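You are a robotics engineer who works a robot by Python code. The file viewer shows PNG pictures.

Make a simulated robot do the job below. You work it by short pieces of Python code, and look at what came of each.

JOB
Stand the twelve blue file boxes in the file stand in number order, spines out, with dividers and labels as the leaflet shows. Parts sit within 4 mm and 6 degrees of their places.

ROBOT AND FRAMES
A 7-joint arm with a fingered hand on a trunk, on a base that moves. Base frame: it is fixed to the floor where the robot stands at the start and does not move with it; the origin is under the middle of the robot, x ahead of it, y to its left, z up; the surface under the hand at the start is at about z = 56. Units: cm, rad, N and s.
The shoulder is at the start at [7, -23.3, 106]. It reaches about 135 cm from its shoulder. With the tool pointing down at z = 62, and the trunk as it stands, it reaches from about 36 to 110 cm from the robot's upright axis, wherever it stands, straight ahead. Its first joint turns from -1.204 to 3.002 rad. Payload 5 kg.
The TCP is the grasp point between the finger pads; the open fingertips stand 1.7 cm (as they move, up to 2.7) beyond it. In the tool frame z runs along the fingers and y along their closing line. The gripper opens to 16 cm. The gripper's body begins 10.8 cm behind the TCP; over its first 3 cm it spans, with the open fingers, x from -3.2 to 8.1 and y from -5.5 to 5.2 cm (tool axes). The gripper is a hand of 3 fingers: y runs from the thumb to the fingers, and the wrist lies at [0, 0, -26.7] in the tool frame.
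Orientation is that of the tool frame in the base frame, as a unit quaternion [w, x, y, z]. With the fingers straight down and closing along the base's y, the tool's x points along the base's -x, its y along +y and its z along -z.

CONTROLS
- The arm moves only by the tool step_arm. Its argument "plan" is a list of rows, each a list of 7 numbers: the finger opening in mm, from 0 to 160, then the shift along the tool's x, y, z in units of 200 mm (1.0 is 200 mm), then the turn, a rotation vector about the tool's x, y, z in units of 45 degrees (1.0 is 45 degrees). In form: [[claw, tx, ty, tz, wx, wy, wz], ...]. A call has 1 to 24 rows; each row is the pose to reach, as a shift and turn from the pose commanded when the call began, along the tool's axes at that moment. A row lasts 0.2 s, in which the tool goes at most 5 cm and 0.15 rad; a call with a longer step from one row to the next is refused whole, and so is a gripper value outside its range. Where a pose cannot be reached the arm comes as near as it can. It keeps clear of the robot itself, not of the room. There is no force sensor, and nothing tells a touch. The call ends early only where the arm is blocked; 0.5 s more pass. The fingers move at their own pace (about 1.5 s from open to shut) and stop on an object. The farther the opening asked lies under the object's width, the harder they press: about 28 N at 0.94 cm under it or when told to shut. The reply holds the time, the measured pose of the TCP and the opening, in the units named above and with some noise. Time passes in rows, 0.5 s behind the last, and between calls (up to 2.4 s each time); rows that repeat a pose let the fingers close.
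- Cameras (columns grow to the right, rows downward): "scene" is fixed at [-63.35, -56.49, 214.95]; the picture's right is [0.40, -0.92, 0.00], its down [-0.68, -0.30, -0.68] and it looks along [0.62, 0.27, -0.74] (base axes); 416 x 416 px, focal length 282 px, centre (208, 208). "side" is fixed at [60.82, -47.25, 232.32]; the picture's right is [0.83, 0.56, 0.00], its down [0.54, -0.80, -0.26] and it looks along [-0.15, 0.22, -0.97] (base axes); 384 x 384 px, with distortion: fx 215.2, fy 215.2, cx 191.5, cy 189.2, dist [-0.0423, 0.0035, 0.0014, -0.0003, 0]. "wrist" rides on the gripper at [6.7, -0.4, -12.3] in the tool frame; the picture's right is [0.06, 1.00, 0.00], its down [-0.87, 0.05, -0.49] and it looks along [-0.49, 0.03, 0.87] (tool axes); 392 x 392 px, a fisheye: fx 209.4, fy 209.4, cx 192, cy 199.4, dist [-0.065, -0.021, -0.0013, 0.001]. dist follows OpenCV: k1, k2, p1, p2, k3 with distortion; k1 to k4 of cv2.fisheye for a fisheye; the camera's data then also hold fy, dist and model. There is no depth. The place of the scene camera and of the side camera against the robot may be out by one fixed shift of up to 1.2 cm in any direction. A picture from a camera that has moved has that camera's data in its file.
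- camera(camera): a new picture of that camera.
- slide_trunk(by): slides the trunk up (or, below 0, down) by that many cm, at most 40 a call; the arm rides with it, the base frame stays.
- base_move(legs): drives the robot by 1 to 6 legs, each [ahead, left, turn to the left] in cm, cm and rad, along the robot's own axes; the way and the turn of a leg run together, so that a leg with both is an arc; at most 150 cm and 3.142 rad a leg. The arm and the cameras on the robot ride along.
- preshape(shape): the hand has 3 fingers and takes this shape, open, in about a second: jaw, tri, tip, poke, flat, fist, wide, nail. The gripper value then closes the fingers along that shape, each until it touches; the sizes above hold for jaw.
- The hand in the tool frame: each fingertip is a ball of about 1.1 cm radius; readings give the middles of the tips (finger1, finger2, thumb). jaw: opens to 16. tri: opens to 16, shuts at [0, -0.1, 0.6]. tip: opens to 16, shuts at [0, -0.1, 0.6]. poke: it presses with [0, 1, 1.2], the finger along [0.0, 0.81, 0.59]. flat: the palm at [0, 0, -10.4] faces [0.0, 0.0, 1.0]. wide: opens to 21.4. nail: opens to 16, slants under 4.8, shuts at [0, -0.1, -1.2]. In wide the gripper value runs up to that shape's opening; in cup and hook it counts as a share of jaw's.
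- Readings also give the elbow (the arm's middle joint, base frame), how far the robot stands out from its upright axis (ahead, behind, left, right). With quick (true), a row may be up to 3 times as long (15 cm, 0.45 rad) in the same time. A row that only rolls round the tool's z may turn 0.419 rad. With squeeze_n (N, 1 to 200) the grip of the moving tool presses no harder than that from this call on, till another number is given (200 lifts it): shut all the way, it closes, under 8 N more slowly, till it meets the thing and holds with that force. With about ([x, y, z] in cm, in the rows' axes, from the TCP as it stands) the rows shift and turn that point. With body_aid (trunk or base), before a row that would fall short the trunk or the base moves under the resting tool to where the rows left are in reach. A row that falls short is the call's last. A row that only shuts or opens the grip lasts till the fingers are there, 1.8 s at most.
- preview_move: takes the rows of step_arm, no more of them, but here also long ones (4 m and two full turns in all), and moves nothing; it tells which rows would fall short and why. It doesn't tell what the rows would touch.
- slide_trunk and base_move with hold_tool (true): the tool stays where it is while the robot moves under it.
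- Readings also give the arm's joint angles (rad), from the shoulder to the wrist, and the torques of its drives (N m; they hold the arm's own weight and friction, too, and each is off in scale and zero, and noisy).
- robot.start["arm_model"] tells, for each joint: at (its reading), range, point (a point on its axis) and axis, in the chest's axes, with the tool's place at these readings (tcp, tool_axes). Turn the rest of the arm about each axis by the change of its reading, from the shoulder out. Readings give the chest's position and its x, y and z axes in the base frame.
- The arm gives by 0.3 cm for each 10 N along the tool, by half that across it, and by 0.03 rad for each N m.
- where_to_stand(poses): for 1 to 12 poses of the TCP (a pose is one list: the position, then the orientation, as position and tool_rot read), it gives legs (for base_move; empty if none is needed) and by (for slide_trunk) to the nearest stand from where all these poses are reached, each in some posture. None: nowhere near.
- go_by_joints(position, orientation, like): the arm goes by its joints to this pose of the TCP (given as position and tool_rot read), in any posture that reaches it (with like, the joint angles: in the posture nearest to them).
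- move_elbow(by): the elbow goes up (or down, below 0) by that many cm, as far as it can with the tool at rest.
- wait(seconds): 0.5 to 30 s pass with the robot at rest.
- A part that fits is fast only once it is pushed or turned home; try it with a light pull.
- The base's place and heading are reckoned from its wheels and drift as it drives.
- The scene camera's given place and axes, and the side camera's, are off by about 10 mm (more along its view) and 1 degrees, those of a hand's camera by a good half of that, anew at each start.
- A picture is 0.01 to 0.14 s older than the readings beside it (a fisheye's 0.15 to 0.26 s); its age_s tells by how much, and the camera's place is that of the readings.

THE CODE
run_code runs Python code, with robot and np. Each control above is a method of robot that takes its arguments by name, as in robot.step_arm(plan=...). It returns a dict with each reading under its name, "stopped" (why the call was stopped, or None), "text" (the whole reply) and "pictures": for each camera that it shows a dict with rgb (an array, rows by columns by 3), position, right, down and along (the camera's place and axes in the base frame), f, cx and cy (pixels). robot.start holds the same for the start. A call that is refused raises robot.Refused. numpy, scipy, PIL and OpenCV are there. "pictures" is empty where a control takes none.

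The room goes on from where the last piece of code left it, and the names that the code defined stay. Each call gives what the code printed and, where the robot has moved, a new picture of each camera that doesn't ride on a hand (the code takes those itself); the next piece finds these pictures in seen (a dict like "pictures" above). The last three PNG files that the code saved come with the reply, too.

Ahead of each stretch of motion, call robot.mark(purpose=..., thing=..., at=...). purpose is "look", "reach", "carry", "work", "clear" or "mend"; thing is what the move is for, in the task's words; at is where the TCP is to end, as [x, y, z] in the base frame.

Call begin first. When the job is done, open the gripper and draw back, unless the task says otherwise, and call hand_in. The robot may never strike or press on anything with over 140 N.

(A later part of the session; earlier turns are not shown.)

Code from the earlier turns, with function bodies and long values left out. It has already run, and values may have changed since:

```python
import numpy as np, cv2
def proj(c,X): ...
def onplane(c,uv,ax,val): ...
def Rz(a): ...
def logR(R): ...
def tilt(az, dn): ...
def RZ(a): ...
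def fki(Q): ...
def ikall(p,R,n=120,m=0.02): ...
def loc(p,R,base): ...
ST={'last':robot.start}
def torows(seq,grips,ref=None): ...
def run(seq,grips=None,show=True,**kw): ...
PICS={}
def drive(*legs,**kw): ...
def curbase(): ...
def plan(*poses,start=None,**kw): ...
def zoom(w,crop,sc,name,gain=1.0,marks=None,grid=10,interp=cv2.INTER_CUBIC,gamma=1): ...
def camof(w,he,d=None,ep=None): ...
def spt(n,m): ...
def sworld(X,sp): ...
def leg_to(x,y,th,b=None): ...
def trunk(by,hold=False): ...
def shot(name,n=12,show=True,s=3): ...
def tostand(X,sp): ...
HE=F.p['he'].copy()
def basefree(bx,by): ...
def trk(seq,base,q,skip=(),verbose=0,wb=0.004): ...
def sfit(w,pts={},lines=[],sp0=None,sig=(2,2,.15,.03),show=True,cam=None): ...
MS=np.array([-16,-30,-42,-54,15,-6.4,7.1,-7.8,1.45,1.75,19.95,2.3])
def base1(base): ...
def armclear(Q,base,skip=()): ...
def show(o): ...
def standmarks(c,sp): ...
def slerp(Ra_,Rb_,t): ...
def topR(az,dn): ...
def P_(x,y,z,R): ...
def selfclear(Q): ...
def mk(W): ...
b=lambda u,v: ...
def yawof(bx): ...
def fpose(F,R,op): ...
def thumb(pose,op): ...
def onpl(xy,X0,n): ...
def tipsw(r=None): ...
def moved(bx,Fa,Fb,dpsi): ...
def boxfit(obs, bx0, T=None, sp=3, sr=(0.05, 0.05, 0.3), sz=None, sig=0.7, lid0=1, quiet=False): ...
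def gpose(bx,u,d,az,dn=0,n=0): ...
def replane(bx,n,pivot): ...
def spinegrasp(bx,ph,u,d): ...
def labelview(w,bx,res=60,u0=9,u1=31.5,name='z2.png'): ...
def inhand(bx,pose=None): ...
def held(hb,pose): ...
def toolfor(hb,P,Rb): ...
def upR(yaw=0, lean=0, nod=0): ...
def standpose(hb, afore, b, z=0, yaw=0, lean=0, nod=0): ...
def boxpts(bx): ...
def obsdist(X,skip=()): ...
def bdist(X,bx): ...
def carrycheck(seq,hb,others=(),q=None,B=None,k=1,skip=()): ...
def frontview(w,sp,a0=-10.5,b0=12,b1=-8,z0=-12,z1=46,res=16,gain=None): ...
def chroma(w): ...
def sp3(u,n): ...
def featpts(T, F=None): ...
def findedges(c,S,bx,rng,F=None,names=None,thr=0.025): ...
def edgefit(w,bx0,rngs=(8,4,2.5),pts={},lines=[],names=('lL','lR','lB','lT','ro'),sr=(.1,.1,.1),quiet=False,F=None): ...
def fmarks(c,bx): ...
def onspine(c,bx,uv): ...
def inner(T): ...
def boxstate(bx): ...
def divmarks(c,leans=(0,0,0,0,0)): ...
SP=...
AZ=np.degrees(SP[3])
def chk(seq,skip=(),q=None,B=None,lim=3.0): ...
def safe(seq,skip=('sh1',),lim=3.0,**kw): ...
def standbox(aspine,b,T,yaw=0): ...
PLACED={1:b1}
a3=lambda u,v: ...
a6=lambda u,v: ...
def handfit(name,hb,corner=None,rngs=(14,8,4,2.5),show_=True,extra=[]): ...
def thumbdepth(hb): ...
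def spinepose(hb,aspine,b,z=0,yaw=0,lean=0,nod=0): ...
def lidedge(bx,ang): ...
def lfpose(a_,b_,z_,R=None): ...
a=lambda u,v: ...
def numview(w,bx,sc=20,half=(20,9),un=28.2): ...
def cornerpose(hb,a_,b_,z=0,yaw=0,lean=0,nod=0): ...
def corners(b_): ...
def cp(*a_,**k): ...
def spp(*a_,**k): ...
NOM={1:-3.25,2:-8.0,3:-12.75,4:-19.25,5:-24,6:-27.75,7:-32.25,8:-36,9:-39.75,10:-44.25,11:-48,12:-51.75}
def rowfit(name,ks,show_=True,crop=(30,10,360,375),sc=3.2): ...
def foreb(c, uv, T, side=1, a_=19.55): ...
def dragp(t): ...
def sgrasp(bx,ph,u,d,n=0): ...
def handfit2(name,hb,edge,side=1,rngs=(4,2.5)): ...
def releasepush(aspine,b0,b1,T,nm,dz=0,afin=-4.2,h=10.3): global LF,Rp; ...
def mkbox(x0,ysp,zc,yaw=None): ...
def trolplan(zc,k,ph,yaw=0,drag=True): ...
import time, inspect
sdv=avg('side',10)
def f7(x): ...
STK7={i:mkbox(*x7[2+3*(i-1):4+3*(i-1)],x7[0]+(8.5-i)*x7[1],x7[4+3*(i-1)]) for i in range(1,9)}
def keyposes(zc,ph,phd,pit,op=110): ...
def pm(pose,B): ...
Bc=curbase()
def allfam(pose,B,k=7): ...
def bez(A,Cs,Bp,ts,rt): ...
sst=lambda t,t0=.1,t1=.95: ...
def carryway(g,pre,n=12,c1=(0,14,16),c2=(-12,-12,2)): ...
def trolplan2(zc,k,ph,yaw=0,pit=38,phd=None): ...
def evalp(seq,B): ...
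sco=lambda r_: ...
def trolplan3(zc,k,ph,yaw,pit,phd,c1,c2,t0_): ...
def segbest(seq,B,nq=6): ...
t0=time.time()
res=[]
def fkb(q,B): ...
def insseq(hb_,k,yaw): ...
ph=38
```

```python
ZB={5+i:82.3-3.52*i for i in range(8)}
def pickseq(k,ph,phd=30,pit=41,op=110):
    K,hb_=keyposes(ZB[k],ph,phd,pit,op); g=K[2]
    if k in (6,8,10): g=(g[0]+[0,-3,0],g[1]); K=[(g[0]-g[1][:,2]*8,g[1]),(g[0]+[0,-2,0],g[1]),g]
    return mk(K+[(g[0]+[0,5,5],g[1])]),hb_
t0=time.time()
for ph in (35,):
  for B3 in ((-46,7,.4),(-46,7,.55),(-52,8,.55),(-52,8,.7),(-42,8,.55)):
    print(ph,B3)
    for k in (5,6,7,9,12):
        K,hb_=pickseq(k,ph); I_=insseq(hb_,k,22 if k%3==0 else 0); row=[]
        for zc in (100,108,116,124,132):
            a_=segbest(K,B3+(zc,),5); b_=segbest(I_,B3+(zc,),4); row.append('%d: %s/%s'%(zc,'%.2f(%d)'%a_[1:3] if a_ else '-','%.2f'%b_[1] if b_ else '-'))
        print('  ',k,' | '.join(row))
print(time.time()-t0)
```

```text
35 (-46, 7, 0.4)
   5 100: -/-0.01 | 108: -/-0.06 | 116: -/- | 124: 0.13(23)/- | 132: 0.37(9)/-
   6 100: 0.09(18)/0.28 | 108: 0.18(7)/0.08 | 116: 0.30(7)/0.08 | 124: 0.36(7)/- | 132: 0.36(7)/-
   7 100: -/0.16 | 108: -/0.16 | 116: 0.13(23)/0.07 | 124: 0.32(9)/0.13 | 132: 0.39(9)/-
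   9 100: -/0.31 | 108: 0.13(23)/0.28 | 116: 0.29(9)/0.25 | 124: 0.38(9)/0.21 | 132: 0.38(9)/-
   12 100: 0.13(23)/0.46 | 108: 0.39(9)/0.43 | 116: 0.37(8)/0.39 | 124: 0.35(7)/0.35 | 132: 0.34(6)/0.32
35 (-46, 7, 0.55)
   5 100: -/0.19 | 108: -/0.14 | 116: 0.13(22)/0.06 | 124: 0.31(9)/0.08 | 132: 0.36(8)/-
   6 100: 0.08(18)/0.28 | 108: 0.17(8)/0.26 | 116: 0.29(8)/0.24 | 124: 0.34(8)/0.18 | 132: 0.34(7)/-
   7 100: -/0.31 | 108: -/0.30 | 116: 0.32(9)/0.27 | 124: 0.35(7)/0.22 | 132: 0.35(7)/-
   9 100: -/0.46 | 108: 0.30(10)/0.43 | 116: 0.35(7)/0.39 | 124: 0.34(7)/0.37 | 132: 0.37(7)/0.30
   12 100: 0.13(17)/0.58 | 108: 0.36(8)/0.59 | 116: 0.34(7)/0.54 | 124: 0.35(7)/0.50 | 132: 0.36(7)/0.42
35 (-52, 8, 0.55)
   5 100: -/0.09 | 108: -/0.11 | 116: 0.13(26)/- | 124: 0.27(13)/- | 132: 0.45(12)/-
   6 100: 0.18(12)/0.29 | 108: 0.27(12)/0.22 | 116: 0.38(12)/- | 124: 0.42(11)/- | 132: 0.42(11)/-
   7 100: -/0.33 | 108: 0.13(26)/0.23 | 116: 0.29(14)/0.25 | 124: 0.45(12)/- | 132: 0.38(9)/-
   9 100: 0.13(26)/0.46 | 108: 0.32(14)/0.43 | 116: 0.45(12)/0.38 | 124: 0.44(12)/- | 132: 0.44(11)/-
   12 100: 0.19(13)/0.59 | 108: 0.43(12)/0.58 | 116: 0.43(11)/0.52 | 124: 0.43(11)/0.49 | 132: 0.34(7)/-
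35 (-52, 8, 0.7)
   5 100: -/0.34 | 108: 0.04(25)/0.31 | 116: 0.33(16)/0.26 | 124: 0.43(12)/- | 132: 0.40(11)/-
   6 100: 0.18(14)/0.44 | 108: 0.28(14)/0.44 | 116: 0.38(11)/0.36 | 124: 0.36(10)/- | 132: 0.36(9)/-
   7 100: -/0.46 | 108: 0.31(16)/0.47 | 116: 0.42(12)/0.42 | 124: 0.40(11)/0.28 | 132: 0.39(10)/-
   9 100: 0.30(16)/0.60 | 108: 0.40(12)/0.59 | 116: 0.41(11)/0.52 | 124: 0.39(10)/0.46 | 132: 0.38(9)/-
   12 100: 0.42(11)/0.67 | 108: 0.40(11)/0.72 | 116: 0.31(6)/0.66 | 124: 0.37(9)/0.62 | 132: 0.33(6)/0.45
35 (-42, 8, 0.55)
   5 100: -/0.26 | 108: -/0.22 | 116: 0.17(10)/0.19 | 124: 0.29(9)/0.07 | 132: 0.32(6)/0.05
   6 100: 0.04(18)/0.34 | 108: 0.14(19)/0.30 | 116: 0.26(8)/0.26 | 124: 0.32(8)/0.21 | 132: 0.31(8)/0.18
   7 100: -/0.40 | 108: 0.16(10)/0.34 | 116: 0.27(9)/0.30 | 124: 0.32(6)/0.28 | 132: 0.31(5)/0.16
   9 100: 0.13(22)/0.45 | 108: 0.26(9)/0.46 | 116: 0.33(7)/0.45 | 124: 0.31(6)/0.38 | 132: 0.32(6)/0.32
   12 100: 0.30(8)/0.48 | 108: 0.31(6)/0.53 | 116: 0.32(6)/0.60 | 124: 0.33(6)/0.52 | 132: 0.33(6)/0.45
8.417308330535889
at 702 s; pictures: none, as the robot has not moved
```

```python
print('now',basefree(*base1(Bc)[:2]))
for B3 in ((-52,8,.7),(-50,4,.7),(-54,3,.72),(-54,3,.82),(-50,4,.6),(-47,5,.68)):
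    print(B3,'free %.1f'%basefree(*base1(B3+(0,))[:2]))
    for k in (5,6,7,12):
        K,hb_=pickseq(k,35); I_=insseq(hb_,k,22 if k%3==0 else 0); row=[]
        for zc in (108,113,118,123):
            a_=segbest(K,B3+(zc,),6); b_=segbest(I_,B3+(zc,),4); row.append('%d: %s/%s'%(zc,'%.2f(%d)'%a_[1:3] if a_ else '-','%.2f'%b_[1] if b_ else '-'))
        print('  ',k,' | '.join(row))
zoom(sdv,(0,10,230,200),5,'z1.png',gain=1.5,marks=[(proj(sdv,[[x_+28*np.cos(t),y_+28*np.sin(t),z_] for t in np.linspace(0,6.3,40)]),col,1) for x_,y_,z_,col in ((-38.3,2.4,5,(0,255,0)),(-51,4,5,(255,0,0)))])
print(onplane(sdv,[(95,60),(196,108),(222,67)],2,89).round(1), onplane(sdv,[(83,157),(195,149)],2,0).round(1))
```

```text
now 7.475901631968149
(-52, 8, 0.7) free 0.8
   5 108: 0.04(25)/0.31 | 113: 0.29(18)/0.26 | 118: 0.35(17)/0.24 | 123: 0.35(16)/-
   6 108: 0.28(15)/0.44 | 113: 0.35(15)/0.38 | 118: 0.35(15)/0.35 | 123: 0.35(14)/0.35
   7 108: 0.32(18)/0.47 | 113: 0.35(15)/0.38 | 118: 0.35(15)/0.36 | 123: 0.35(14)/0.32
   12 108: 0.35(13)/0.72 | 113: 0.35(13)/0.68 | 118: 0.35(13)/0.65 | 123: 0.35(8)/0.62
(-50, 4, 0.7) free 5.0
   5 108: -/0.22 | 113: -/0.18 | 118: 0.13(20)/0.16 | 123: 0.31(10)/-
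   6 108: 0.20(9)/0.38 | 113: 0.27(9)/0.31 | 118: 0.35(9)/0.32 | 123: 0.35(9)/0.31
   7 108: -/0.40 | 113: 0.28(11)/0.36 | 118: 0.13(10)/0.27 | 123: 0.35(10)/0.24
   12 108: 0.35(9)/0.67 | 113: 0.34(7)/0.65 | 118: 0.35(8)/0.62 | 123: 0.35(8)/0.57
(-54, 3, 0.72) free 5.7
   5 108: -/0.25 | 113: -/- | 118: 0.13(20)/- | 123: 0.27(12)/-
   6 108: 0.25(10)/0.37 | 113: 0.32(10)/0.35 | 118: 0.35(10)/- | 123: 0.35(9)/-
   7 108: -/0.30 | 113: 0.31(13)/0.33 | 118: 0.13(20)/0.32 | 123: 0.34(11)/-
   12 108: 0.35(11)/0.68 | 113: 0.35(10)/0.65 | 118: 0.35(10)/0.59 | 123: 0.35(10)/0.56
(-54, 3, 0.82) free 5.7
   5 108: -/0.27 | 113: 0.12(20)/0.28 | 118: 0.31(12)/- | 123: 0.32(11)/-
   6 108: 0.25(10)/0.46 | 113: 0.32(9)/0.42 | 118: 0.33(9)/0.39 | 123: 0.33(9)/-
   7 108: 0.26(13)/0.45 | 113: 0.34(12)/0.40 | 118: 0.27(11)/0.36 | 123: 0.35(10)/0.35
   12 108: 0.35(10)/0.40 | 113: 0.35(10)/0.42 | 118: 0.33(7)/0.40 | 123: 0.34(7)/0.63
(-50, 4, 0.6) free 5.0
   5 108: -/0.10 | 113: -/0.13 | 118: -/- | 123: 0.13(20)/-
   6 108: 0.20(8)/0.21 | 113: 0.27(8)/0.22 | 118: 0.35(8)/0.23 | 123: 0.36(8)/-
   7 108: -/0.27 | 113: -/0.22 | 118: 0.13(20)/0.23 | 123: 0.27(9)/0.25
   12 108: 0.39(9)/0.58 | 113: 0.39(9)/0.55 | 118: 0.38(8)/0.53 | 123: 0.38(8)/0.47
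(-47, 5, 0.68) free 4.2
   5 108: -/0.24 | 113: -/0.22 | 118: 0.24(11)/0.15 | 123: 0.31(10)/0.14
   6 108: 0.17(9)/0.35 | 113: 0.24(9)/0.37 | 118: 0.32(10)/0.32 | 123: 0.34(10)/0.26
   7 108: 0.13(20)/0.42 | 113: 0.27(11)/0.39 | 118: 0.24(9)/0.31 | 123: 0.35(9)/0.27
   12 108: 0.34(8)/0.60 | 113: 0.33(7)/0.64 | 118: 0.35(8)/0.63 | 123: 0.35(8)/0.59
[[-93.   32.8  89. ]
 [  5.1  40.7  89. ]
 [  0.6  86.2  89. ]] [[-102.7  -34.7    0. ]
 [   1.1   47.7    0. ]]
at 702 s; pictures: z1.png
```

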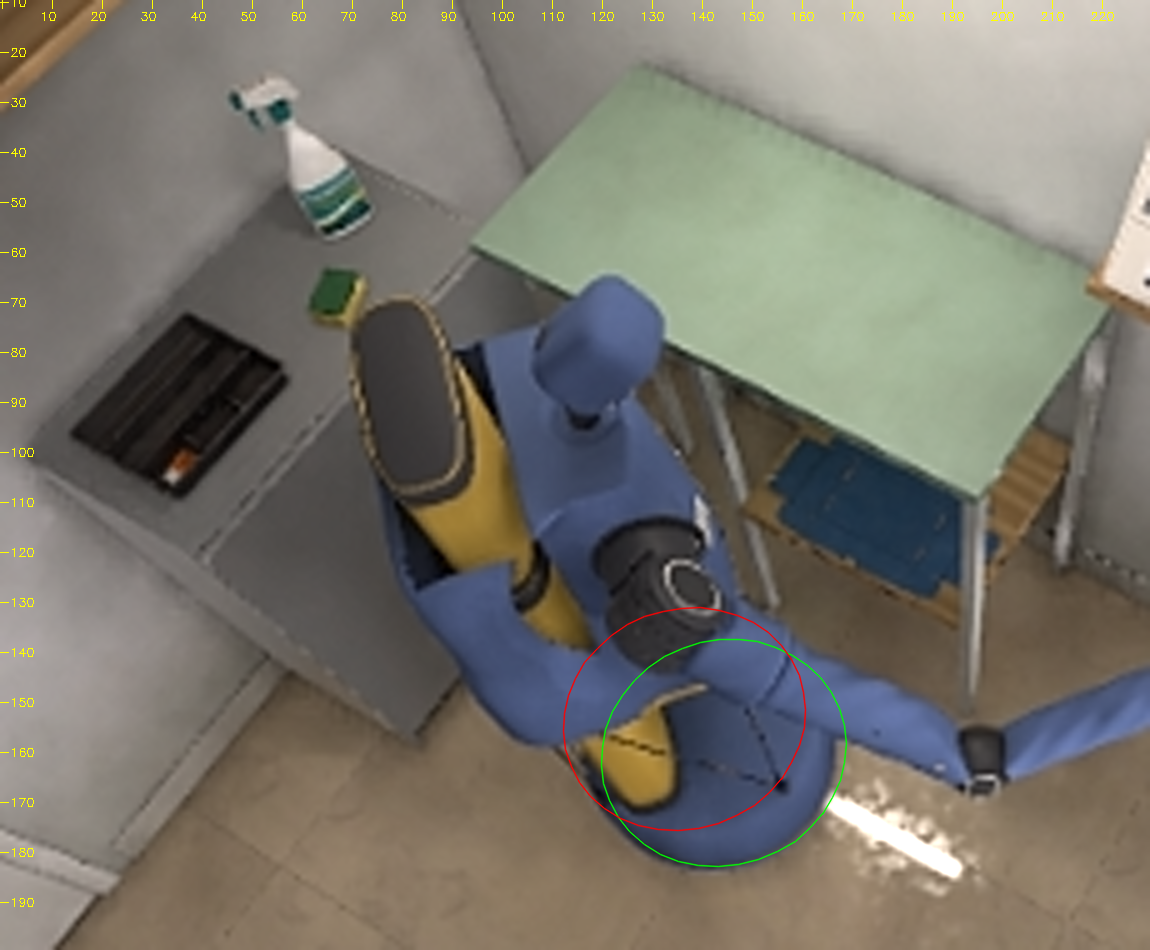

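```python
for B3 in ((-50,4,.8),(-47,4,.8),(-50,4,.88),Bc[:3]):
    print(B3,'free %.1f'%basefree(*base1(tuple(B3)+(0,))[:2]))
    for k in (5,6,7,9,12):
        K,hb_=pickseq(k,35,33,41); I_=insseq(hb_,k,22 if k%3==0 else 0); row=[]
        for zc in (110,115,120,125):
            a_=segbest(K,tuple(B3)+(zc,),8); b_=segbest(I_,tuple(B3)+(zc,),4); row.append('%d: %s/%s'%(zc,'%.2f(%d)'%a_[1:3] if a_ else '-','%.2f'%b_[1] if b_ else '-'))
        print('  ',k,' | '.join(row))
```

```text
(-50, 4, 0.8) free 5.0
   5 110: 0.18(14)/0.34 | 115: 0.24(13)/0.23 | 120: 0.31(12)/0.25 | 125: 0.31(11)/0.20
   6 110: 0.24(11)/0.45 | 115: 0.31(10)/0.43 | 120: 0.31(10)/0.38 | 125: 0.31(10)/0.37
   7 110: 0.27(13)/0.49 | 115: 0.31(11)/0.46 | 120: 0.31(9)/0.40 | 125: 0.31(7)/0.28
   9 110: 0.31(11)/0.63 | 115: 0.31(8)/0.60 | 120: 0.31(7)/0.56 | 125: 0.31(8)/0.53
   12 110: 0.31(7)/0.66 | 115: 0.31(8)/0.70 | 120: 0.31(10)/0.68 | 125: 0.31(9)/0.63
(-47, 4, 0.8) free 5.2
   5 110: 0.14(18)/0.36 | 115: 0.20(12)/0.33 | 120: 0.27(11)/0.28 | 125: 0.31(8)/0.17
   6 110: 0.20(10)/0.46 | 115: 0.27(10)/0.44 | 120: 0.28(10)/0.41 | 125: 0.29(9)/0.33
   7 110: 0.22(11)/0.49 | 115: 0.30(10)/0.44 | 120: 0.31(7)/0.40 | 125: 0.29(5)/0.37
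   9 110: 0.31(9)/0.58 | 115: 0.30(6)/0.60 | 120: 0.28(5)/0.57 | 125: 0.24(2)/0.54
   12 110: 0.28(5)/0.59 | 115: 0.29(6)/0.63 | 120: 0.30(7)/0.69 | 125: 0.31(8)/0.63
(-50, 4, 0.88) free 5.0
   5 110: 0.19(11)/0.39 | 115: 0.25(14)/0.36 | 120: 0.31(9)/0.28 | 125: 0.30(7)/0.24
   6 110: 0.25(12)/0.54 | 115: 0.26(12)/0.51 | 120: 0.27(12)/0.48 | 125: 0.27(12)/0.40
   7 110: 0.27(13)/0.53 | 115: 0.31(8)/0.50 | 120: 0.30(6)/0.45 | 125: 0.27(6)/0.37
   9 110: 0.30(8)/0.63 | 115: 0.28(6)/0.67 | 120: 0.28(6)/0.61 | 125: 0.28(6)/0.56
   12 110: 0.27(6)/0.41 | 115: 0.28(6)/0.40 | 120: 0.27(5)/0.40 | 125: 0.30(8)/0.69
(np.float64(-38.26), np.float64(2.41), np.float64(0.922)) free 7.5
   5 110: -/0.44 | 115: 0.08(2)/0.40 | 120: -0.02(-7)/0.38 | 125: -0.05(-8)/0.30
   6 110: 0.07(8)/0.42 | 115: 0.09(8)/0.47 | 120: 0.10(8)/0.49 | 125: 0.13(9)/0.43
   7 110: 0.05(-1)/0.47 | 115: -0.03(-7)/0.48 | 120: -0.03(-7)/0.46 | 125: -0.02(-5)/0.38
   9 110: -0.04(-8)/0.37 | 115: -0.04(-6)/0.42 | 120: -0.03(-5)/0.48 | 125: 0.13(10)/0.54
   12 110: -0.03(-5)/0.38 | 115: 0.16(7)/0.43 | 120: 0.18(6)/0.48 | 125: 0.18(5)/0.55
at 702 s; pictures: none, as the robot has not moved
```

```python
p0,R0_=ST['cmd']; A=RZ(SP[3])
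Rl=tilt(AZ,-8); W=[(p0+A@[-4,0,0.3],slerp(R0_,Rl,.1)),(p0+A@[-9,-2.5,1],Rl)]
sq=plan(*W); o=safe(sq); print(o['Q'][-1])
Bn=(-49,4,.8,118); pe,Re=sq[-1]; Bc=curbase()
dR=Rz(Bn[2]-Bc[2]); pn=dR@(pe-[Bc[0],Bc[1],0])+[Bn[0],Bn[1],18]; print(pn,tostand(pn,SP), armclear(o['q'],Bn), leg_to(*Bn[:3]))
robot.mark(purpose='clear',thing='file box A-04',at=[float(x) for x in pe])
run(sq,[8,8]+[110]*(len(sq)-2))
```

```text
{'ok': True, 'q': array([ 0.78,  0.27, -0.02,  1.68,  0.91, -0.64,  1.06]), 'm': 0.56, 'cl': (17.9, 'postL', 0)}
[ 0.78  0.27 -0.02  1.68  0.91 -0.64  1.06]
[ 64.39  29.8  122.2 ] [[-23.23 -31.84  30.01]] (array([21.06]), array([14])) [np.float64(-5.796623432669217), np.float64(9.188099412278268), np.float64(-0.122)]
t 703.8 stop None pos [71.21, 41.83, 104.08] open 10.85 q [0.777, 0.271, -0.028, 1.702, 0.927, -0.649, 1.049] elbow [21.46, 17.4, 64.29] base [-38.26, 2.41, 0.922] chest [-37.36, 2.59, 100.13]
  err [ 0.06  0.01 -0.12] [ 0.17 -0.11  0.26]
at 704 s; pictures: scene, side
```

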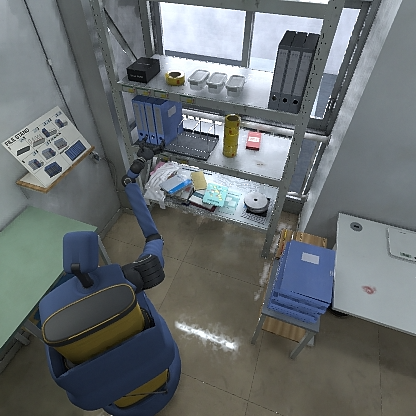

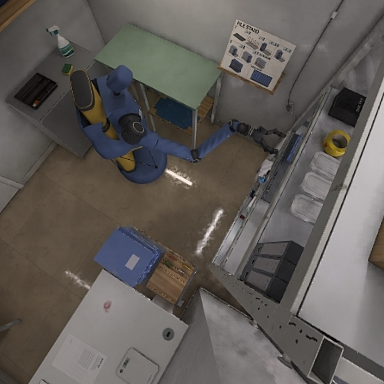

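```python
shot('w154',show=False)
robot.mark(purpose='reach',thing='file box A-05 on the trolley',at=[64.4,29.8,122.2])
drive(leg_to(-49,4,.8)); shot('w155',show=False)
trunk(18); w=shot('w156',show=False); c=camof(w,HE)
zoom(w,(0,0,392,392),3,'z1.png',marks=standmarks(c,SP)+divmarks(c,(0,3,3,3,-3))+sum([fmarks(c,PLACED[k]) for k in PLACED],[]),gain=1.3,grid=20)
w=PICS['w154']; c=camof(w,HE)
zoom(w,(0,0,392,392),3,'z2.png',marks=standmarks(c,SP)+divmarks(c,(0,3,3,3,-3))+sum([fmarks(c,PLACED[k]) for k in PLACED],[]),gain=1.3,grid=20)
```

```text
t 705.0 stop None pos [64.59, 30.59, 103.73] open 10.9 q [0.777, 0.271, -0.024, 1.698, 0.927, -0.654, 1.045] elbow [11.72, 12.43, 64.31] base [-48.71, 4.1, 0.815] chest [-48.16, 3.96, 100.15]
  meas-cmd [ 0.31 -1.01 -0.47] [-0.01  0.3  -0.28]
t 707.8 stop None pos [64.28, 30.59, 121.84] open 10.9 q [0.777, 0.269, -0.026, 1.702, 0.93, -0.654, 1.042] elbow [11.65, 12.19, 82.08] base [-48.7, 4.1, 0.815] chest [-48.19, 3.98, 118.01]
  meas-cmd [-0.   -1.01 -0.36] [ 0.07  0.13 -0.35]
at 708 s; pictures: scene, side, z1.png, z2.png
```

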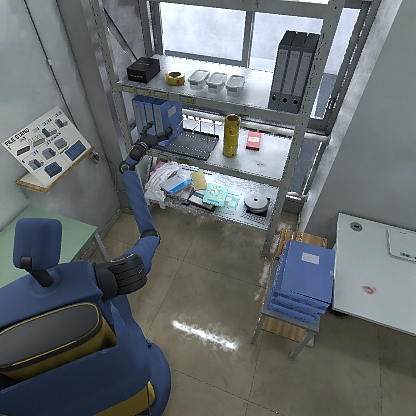

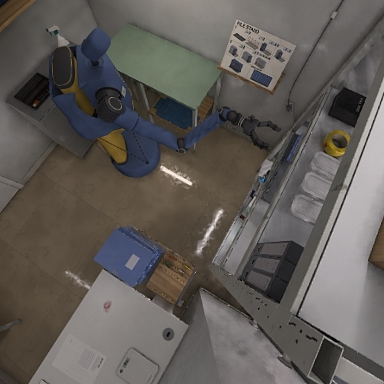

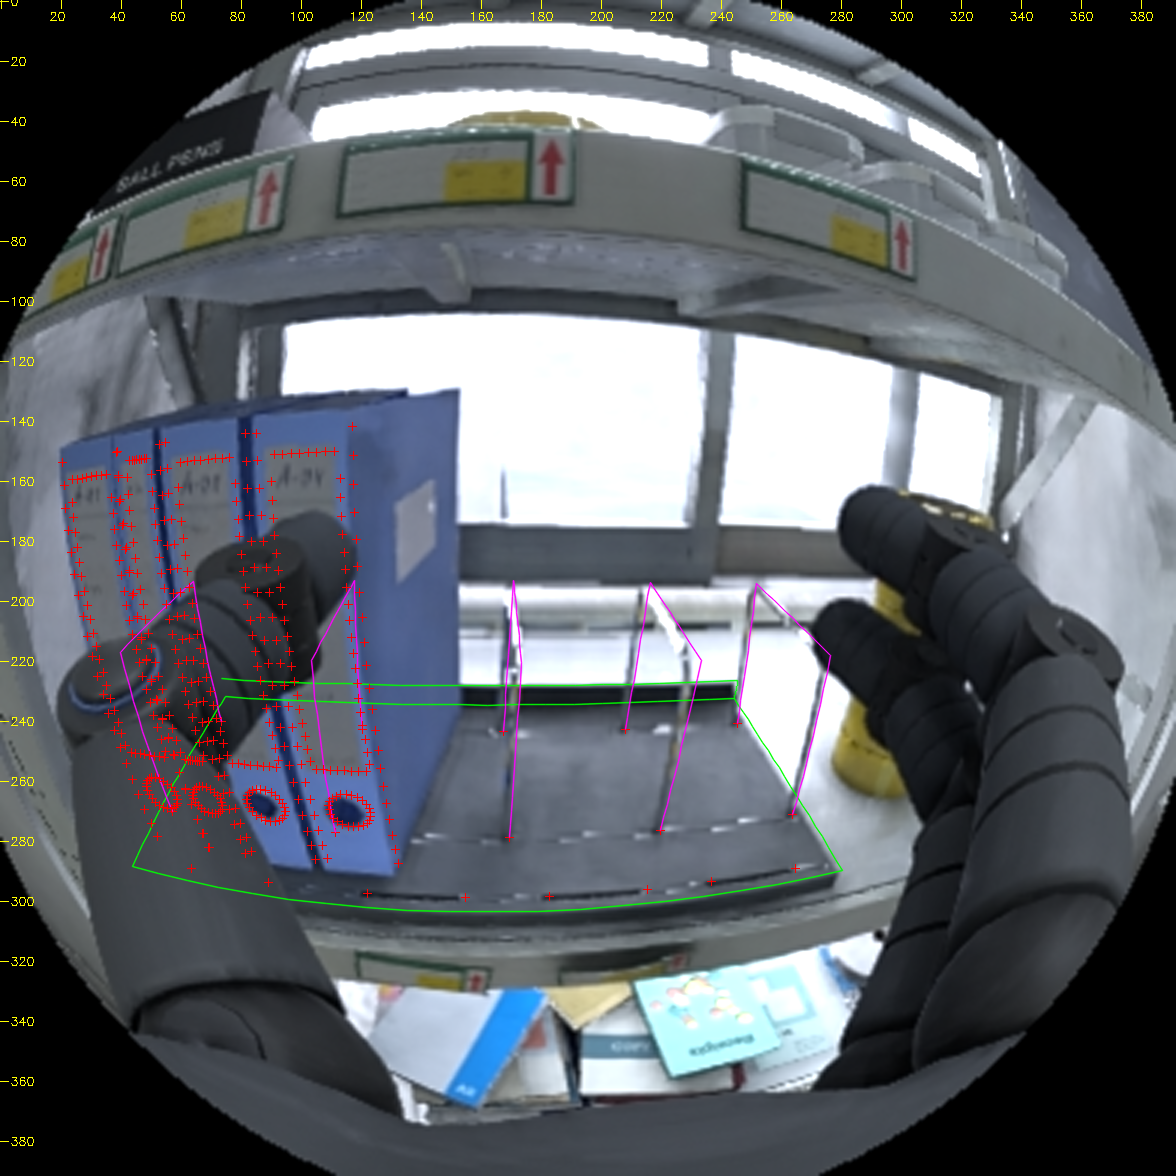

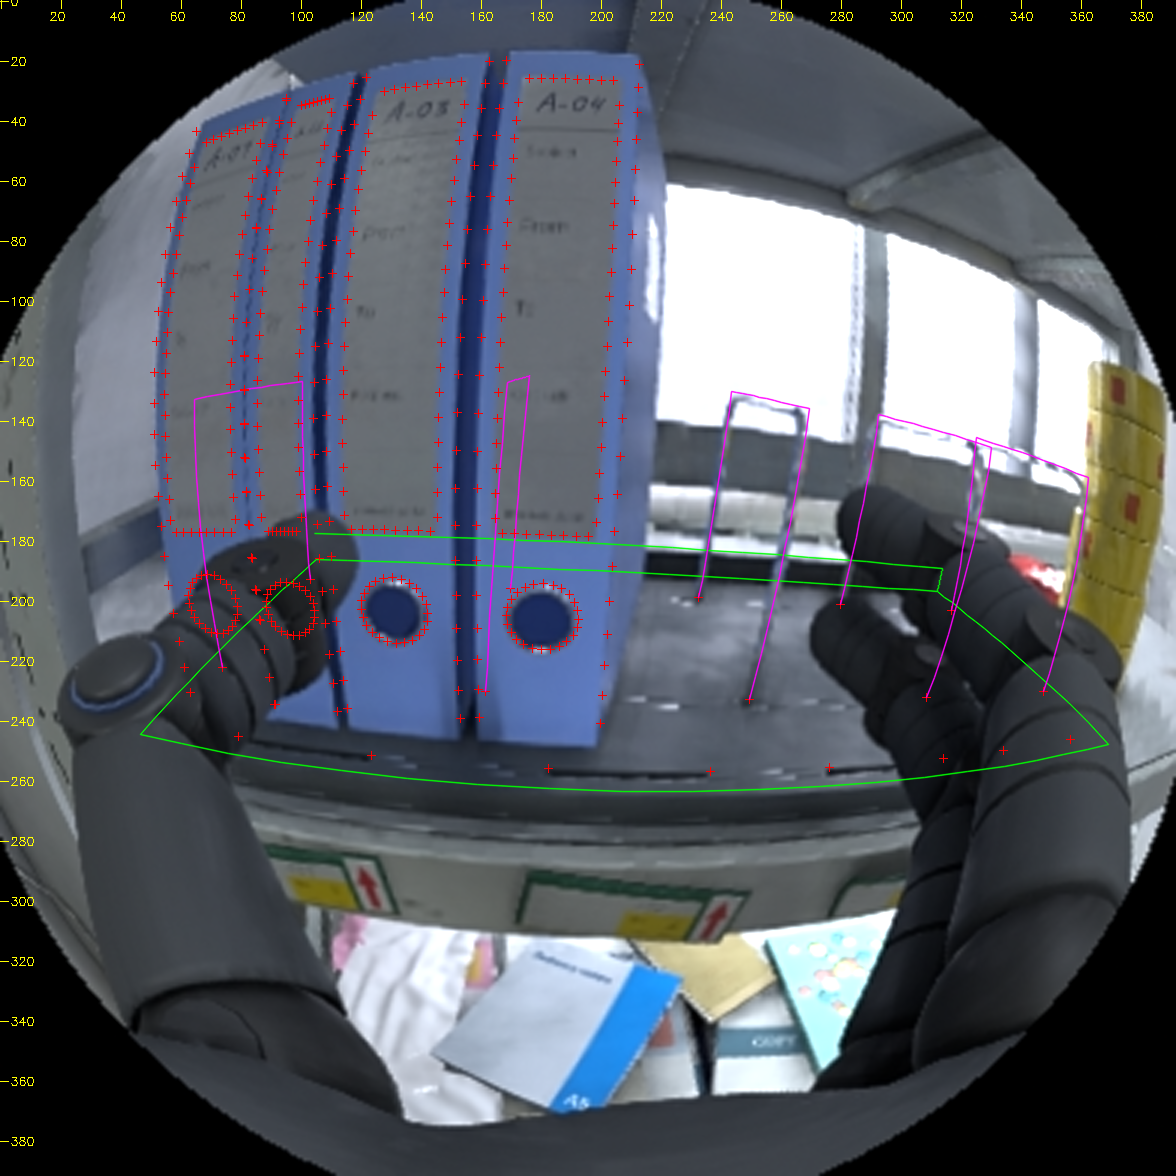

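```python
w=PICS['w156']; c=camof(w,HE)
zoom(w,(110,215,290,315),7,'z1.png',marks=[(proj(c,sworld([spt(n,MS) for n in ['h%s%d'%(k,i) for k in 'FB' for i in range(5)]+['s%s%d'%(k,i) for k in 'LR' for i in range(4)]],SP)),(255,0,0))],gain=2)
w=PICS['w155']; c=camof(w,HE)
zoom(w,(110,170,320,280),6,'z2.png',marks=[(proj(c,sworld([spt(n,MS) for n in ['h%s%d'%(k,i) for k in 'FB' for i in range(5)]+['s%s%d'%(k,i) for k in 'LR' for i in range(4)]],SP)),(255,0,0))],gain=2)
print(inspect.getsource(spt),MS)
for nm in ('w154','w155','w156'):
    print(nm); P_old=dict(PLACED); rowfit(nm,(3,4),show_=False); PLACED.update(P_old)
```

```text
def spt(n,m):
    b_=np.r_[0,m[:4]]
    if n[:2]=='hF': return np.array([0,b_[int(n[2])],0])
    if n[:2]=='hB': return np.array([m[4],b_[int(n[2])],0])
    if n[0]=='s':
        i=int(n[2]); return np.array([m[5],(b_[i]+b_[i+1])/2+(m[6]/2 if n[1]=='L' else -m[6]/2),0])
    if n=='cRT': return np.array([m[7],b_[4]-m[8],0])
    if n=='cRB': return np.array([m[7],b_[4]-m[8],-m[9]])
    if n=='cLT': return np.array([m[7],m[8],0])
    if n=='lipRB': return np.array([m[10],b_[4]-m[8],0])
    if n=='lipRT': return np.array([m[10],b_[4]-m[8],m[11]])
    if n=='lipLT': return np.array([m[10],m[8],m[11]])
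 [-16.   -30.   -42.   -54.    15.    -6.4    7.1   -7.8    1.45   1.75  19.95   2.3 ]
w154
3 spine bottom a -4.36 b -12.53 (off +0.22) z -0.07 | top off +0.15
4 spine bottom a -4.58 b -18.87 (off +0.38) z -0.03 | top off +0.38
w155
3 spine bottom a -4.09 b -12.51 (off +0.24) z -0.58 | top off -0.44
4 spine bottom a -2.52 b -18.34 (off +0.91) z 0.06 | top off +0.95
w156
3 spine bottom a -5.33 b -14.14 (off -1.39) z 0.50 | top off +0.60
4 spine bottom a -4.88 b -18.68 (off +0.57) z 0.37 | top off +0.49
at 708 s; pictures: z1.png, z2.png
```

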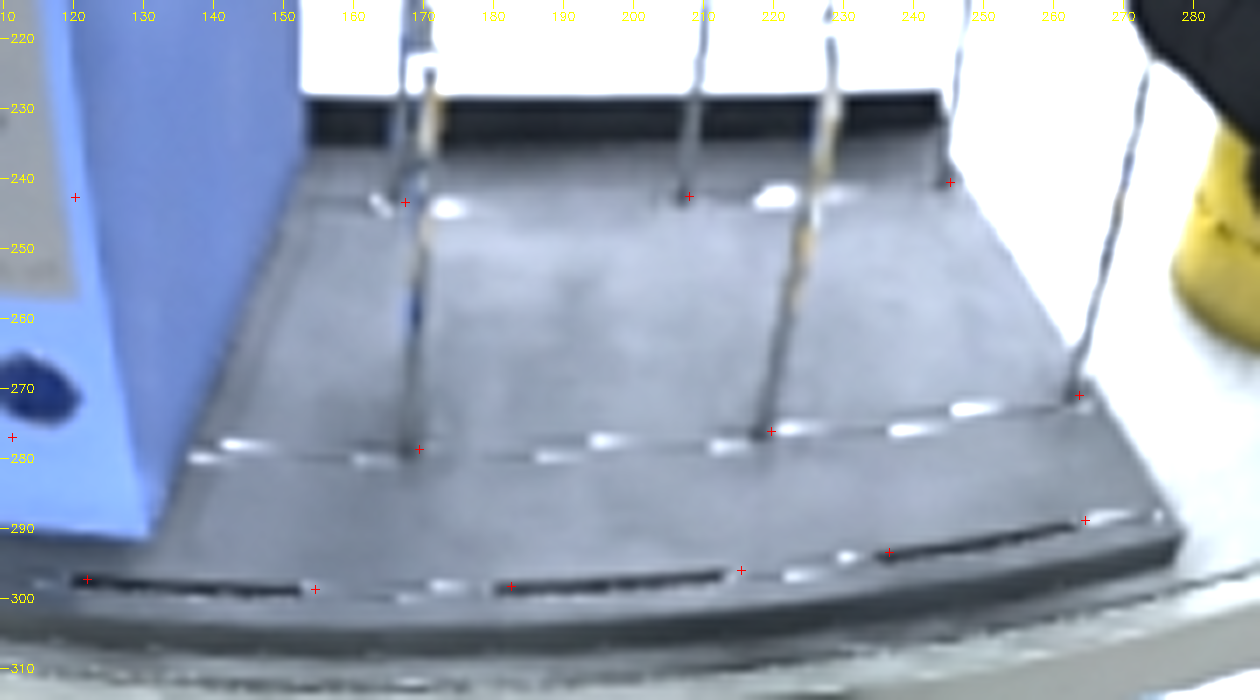

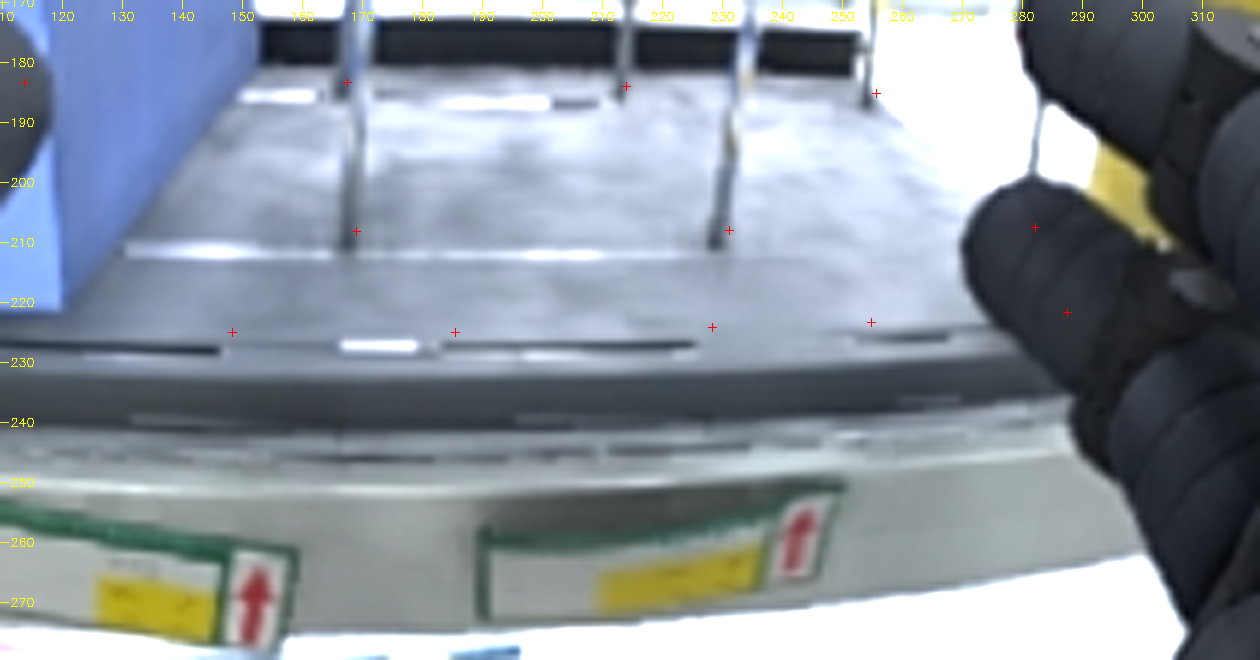

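```python
w2=shot('w157',show=False); w=PICS['w156']
g_=lambda w_:np.float32(np.asarray(w_['rgb']).mean(2)[220:310,110:280]); print(cv2.phaseCorrelate(g_(w),g_(w2)),w2['tp'][0]-w['tp'][0],np.degrees(logR(w2['tp'][1]@w['tp'][1].T)))
pts={'sL1':(119.8,297.5),'sR1':(152.7,299),'sL2':(180,298.8),'sR2':(213,296.8),'sL3':(234.4,294.2),'sR3':(263,289.7),'hF2':(167.8,279.3),'hF3':(218,277),'hF4':(262.5,271.8),'hB2':(165.8,243),'hB3':(207.2,243.2),'lipRT':(243.6,227.3)}
SPn=sfit(w,pts,sp0=SP,sig=(1,1,.15,.01)); SPm=sfit(w2,pts,sp0=SP,sig=(1,1,.15,.01))
print(tostand(sworld(np.array([0,-30,0.]),SPn),SP),tostand(sworld(np.array([0,-30,0.]),SPm),SP))
```

```text
((0.01092698844102813, 0.0075957942412472335), 1.0028912115685733) [0. 0. 0.] [0. 0. 0.]
sp [85.154, 63.76, 92.092, 0.072] dx [-0.081, 0.447, -0.094, -0.003] sd [0.087, 0.033, 0.076, 0.002] res [ 0.2 -0.  -0.8  0.1  0.8  0.   0.6 -0.2  0.6  0.2 -0.5  0.2 -0.8 -0.4 -0.3 -0.4 -0.6 -0.2  0.3  1.9 -1.5 -0.5  2.1 -1.2]
sp [85.154, 63.76, 92.092, 0.072] dx [-0.081, 0.447, -0.094, -0.003] sd [0.087, 0.033, 0.076, 0.002] res [ 0.2 -0.  -0.8  0.1  0.8  0.   0.6 -0.2  0.6  0.2 -0.5  0.2 -0.8 -0.4 -0.3 -0.4 -0.6 -0.2  0.3  1.9 -1.5 -0.5  2.1 -1.2]
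[[ -0.06 -29.54  -0.09]] [[ -0.06 -29.54  -0.09]]
at 708 s; pictures: none, as the robot has not moved
```

```python
SP_prev=SP.copy(); SP=SP.copy(); SP[3]-=0.002; SP[:2]+=(sworld(np.array([-0.05,-29.58,0.]),SP_prev)-sworld(np.array([0,-30,0.]),SP))[:2]; SP[2]-=0.05; AZ=np.degrees(SP[3]); print(SP.tolist())
def retie(bx,s0,s1): return (sworld(tostand(bx[0],s0)[0],s1),Rz(s1[3]-s0[3])@bx[1],bx[2])
PLACED={k:retie(v,SP_prev,SP) for k,v in PLACED.items()}
ST['cmd']=(PICS['w156']['tp'][0]+[0,0,.1],ST['cmd'][1])
V1=P_(47,-49,80,topR(-12,0))
sq=plan(P_(58,-5,108,slerp(ST['cmd'][1],V1[1],.5)),V1); o=chk(sq,('sh1',)); print(o['Q'][::4],len(sq)); 
V2=P_(47,-56.5,78.5,topR(-7,0)); K,hb_=keyposes(82.3,35,33,41); H0=(K[0][0]+[0,2,3],K[0][1])
s2=plan(V2,start=V1)+plan(P_(36,-53,83,slerp(V2[1],H0[1],.5)),H0,K[0],start=V2)+plan(K[1],K[2],start=K[0]); o2=trk(s2,curbase(),o['q'],('stack','trolley'),verbose=3); print(show(o2))
r_=robot.preview_move(plan=torows(sq[1::2]+s2[2::4],[110]*len(sq[1::2]+s2[2::4]))[:24]); print(r_['text'])
```

```text
[85.14595969882906, 63.71463172303287, 92.13540327894327, 0.07296861367583012]
{'ok': True, 'q': array([-0.7 ,  0.39,  0.97,  1.83,  0.2 , -0.28,  0.73]), 'm': 0.39, 'cl': (8.1, 'stack', 21)}
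[[ 0.74  0.31 -0.01  1.73  0.91 -0.69  1.04]
 [ 0.46  0.5   0.13  1.96  0.85 -0.87  0.8 ]
 [ 0.08  0.61  0.41  2.1   0.61 -0.94  0.82]
 [-0.29  0.56  0.74  2.12  0.3  -0.83  0.91]
 [-0.56  0.47  0.91  2.03  0.2  -0.58  0.87]
 [-0.69  0.4   0.97  1.85  0.2  -0.3   0.75]] 22
0 [ 47. -53.  79.] [-0.74  0.41  1.01  1.76  0.14 -0.17  0.8 ] m 0.41 E [-31. -48.  80.] 35.1 desk
3 [ 43. -54.  81.] [-0.79  0.38  1.07  1.88  0.07 -0.4   0.89] m 0.36 E [-34. -48.  81.] 35.8 desk
6 [ 35. -53.  83.] [-0.8   0.34  1.16  2.13 -0.1  -0.98  1.07] m 0.35 E [-36. -48.  81.] 41.6 desk
9 [ 26. -58.  83.] [-0.15  0.25  1.63  2.18 -0.8  -1.48  0.96] m 0.33 E [-20. -25.  65.] 40.4 desk
12 [ 23. -64.  80.] [-0.17  0.27  1.7   2.09 -0.77 -1.51  0.92] m 0.42 E [-20. -26.  66.] 34.3 desk
15 [ 23. -57.  81.] [-0.53  0.22  1.41  2.22 -0.63 -1.46  1.28] m 0.29 E [-34. -37.  71.] 41.1 desk
{'ok': False, 'why': 'jump 16', 'q': array([-0.53,  0.22,  1.41,  2.22, -0.63, -1.46,  1.28]), 'm': 0, 'cl': (30.7, 'desk', 1)}
every row is in reach
fingertips at the last pose, as now bent (base frame): [[24.6, -58.6, 87.8], [22.2, -60.5, 87.9], [21.3, -56.7, 75.1]]
at 708 s; pictures: scene, side
```

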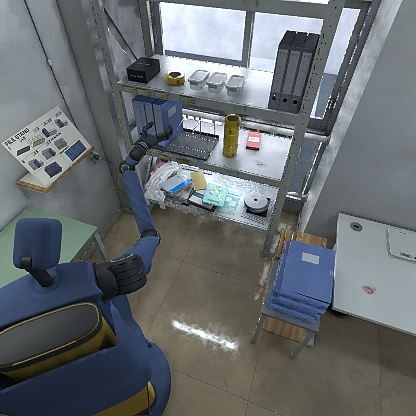

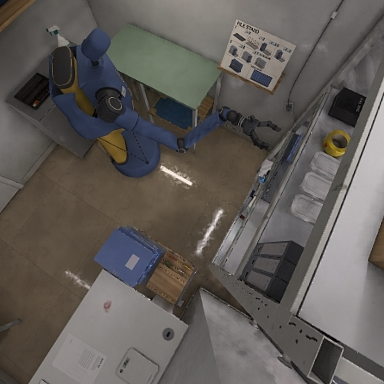

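```python
safe(sq); robot.mark(purpose='reach',thing='top file box on the trolley',at=[47,-49,80])
run(sq,110); w=shot('w158',show=False); c=camof(w,HE)
zoom(w,(0,0,392,392),3,'z1.png',marks=sum([fmarks(c,b_) for b_ in STK7.values()],[]),gain=1.3,grid=20)
```

```text
{'ok': True, 'q': array([-0.7 ,  0.39,  0.97,  1.83,  0.2 , -0.28,  0.73]), 'm': 0.39, 'cl': (8.1, 'stack', 21)}
t 713.3 stop None pos [46.47, -49.23, 79.82] open 10.9 q [-0.778, 0.431, 0.909, 1.862, 0.3, -0.309, 0.78] elbow [-31.15, -49.0, 81.15] base [-48.7, 4.1, 0.815] chest [-48.44, 3.27, 118.19]
  err [-0.53 -0.23 -0.18] [ 0.13  0.1  -0.4 ]
at 713 s; pictures: scene, side, z1.png
```

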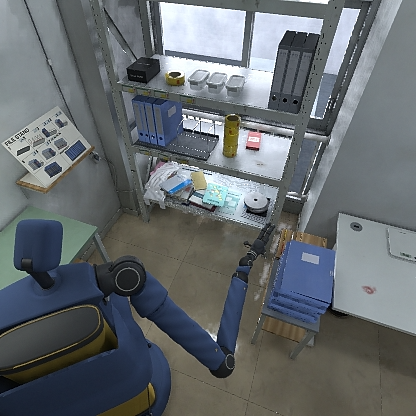

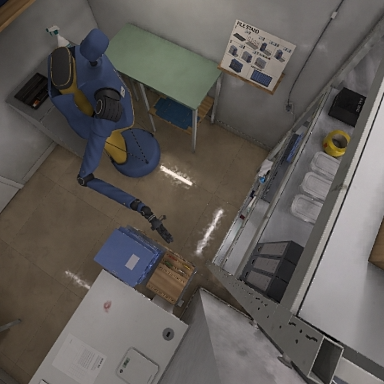

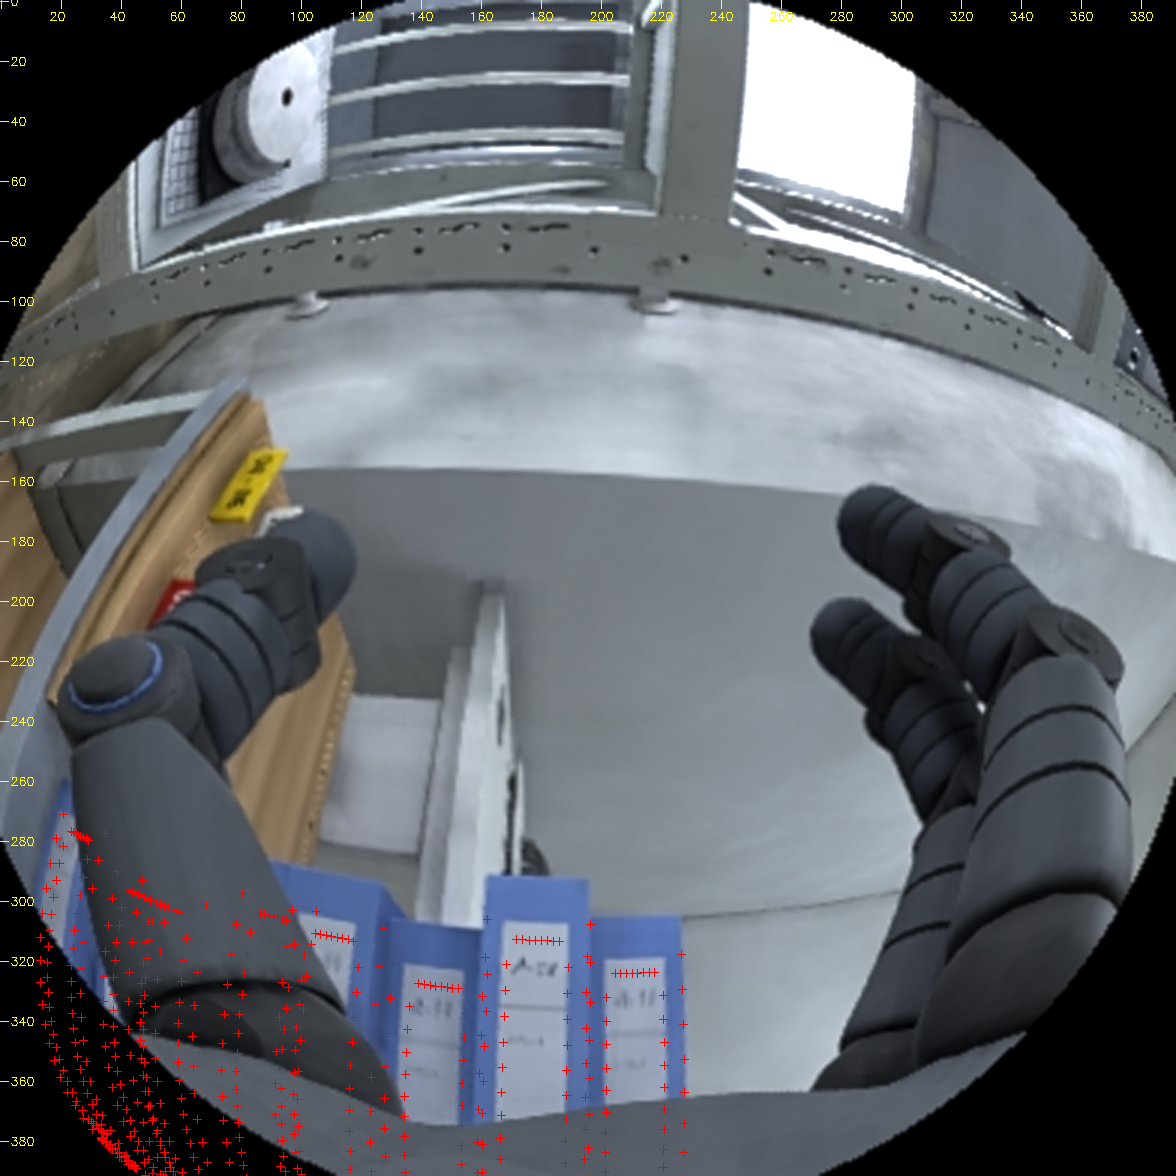

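```python
w=PICS['w158']; zoom(w,(95,280,235,375),9,'z1.png',gain=1.25)
zoom(w,(135,310,225,345),14,'z2.png',gain=1.3,interp=cv2.INTER_LANCZOS4,gamma=2.5,grid=0)
```

```text
at 713 s; pictures: z1.png, z2.png
```

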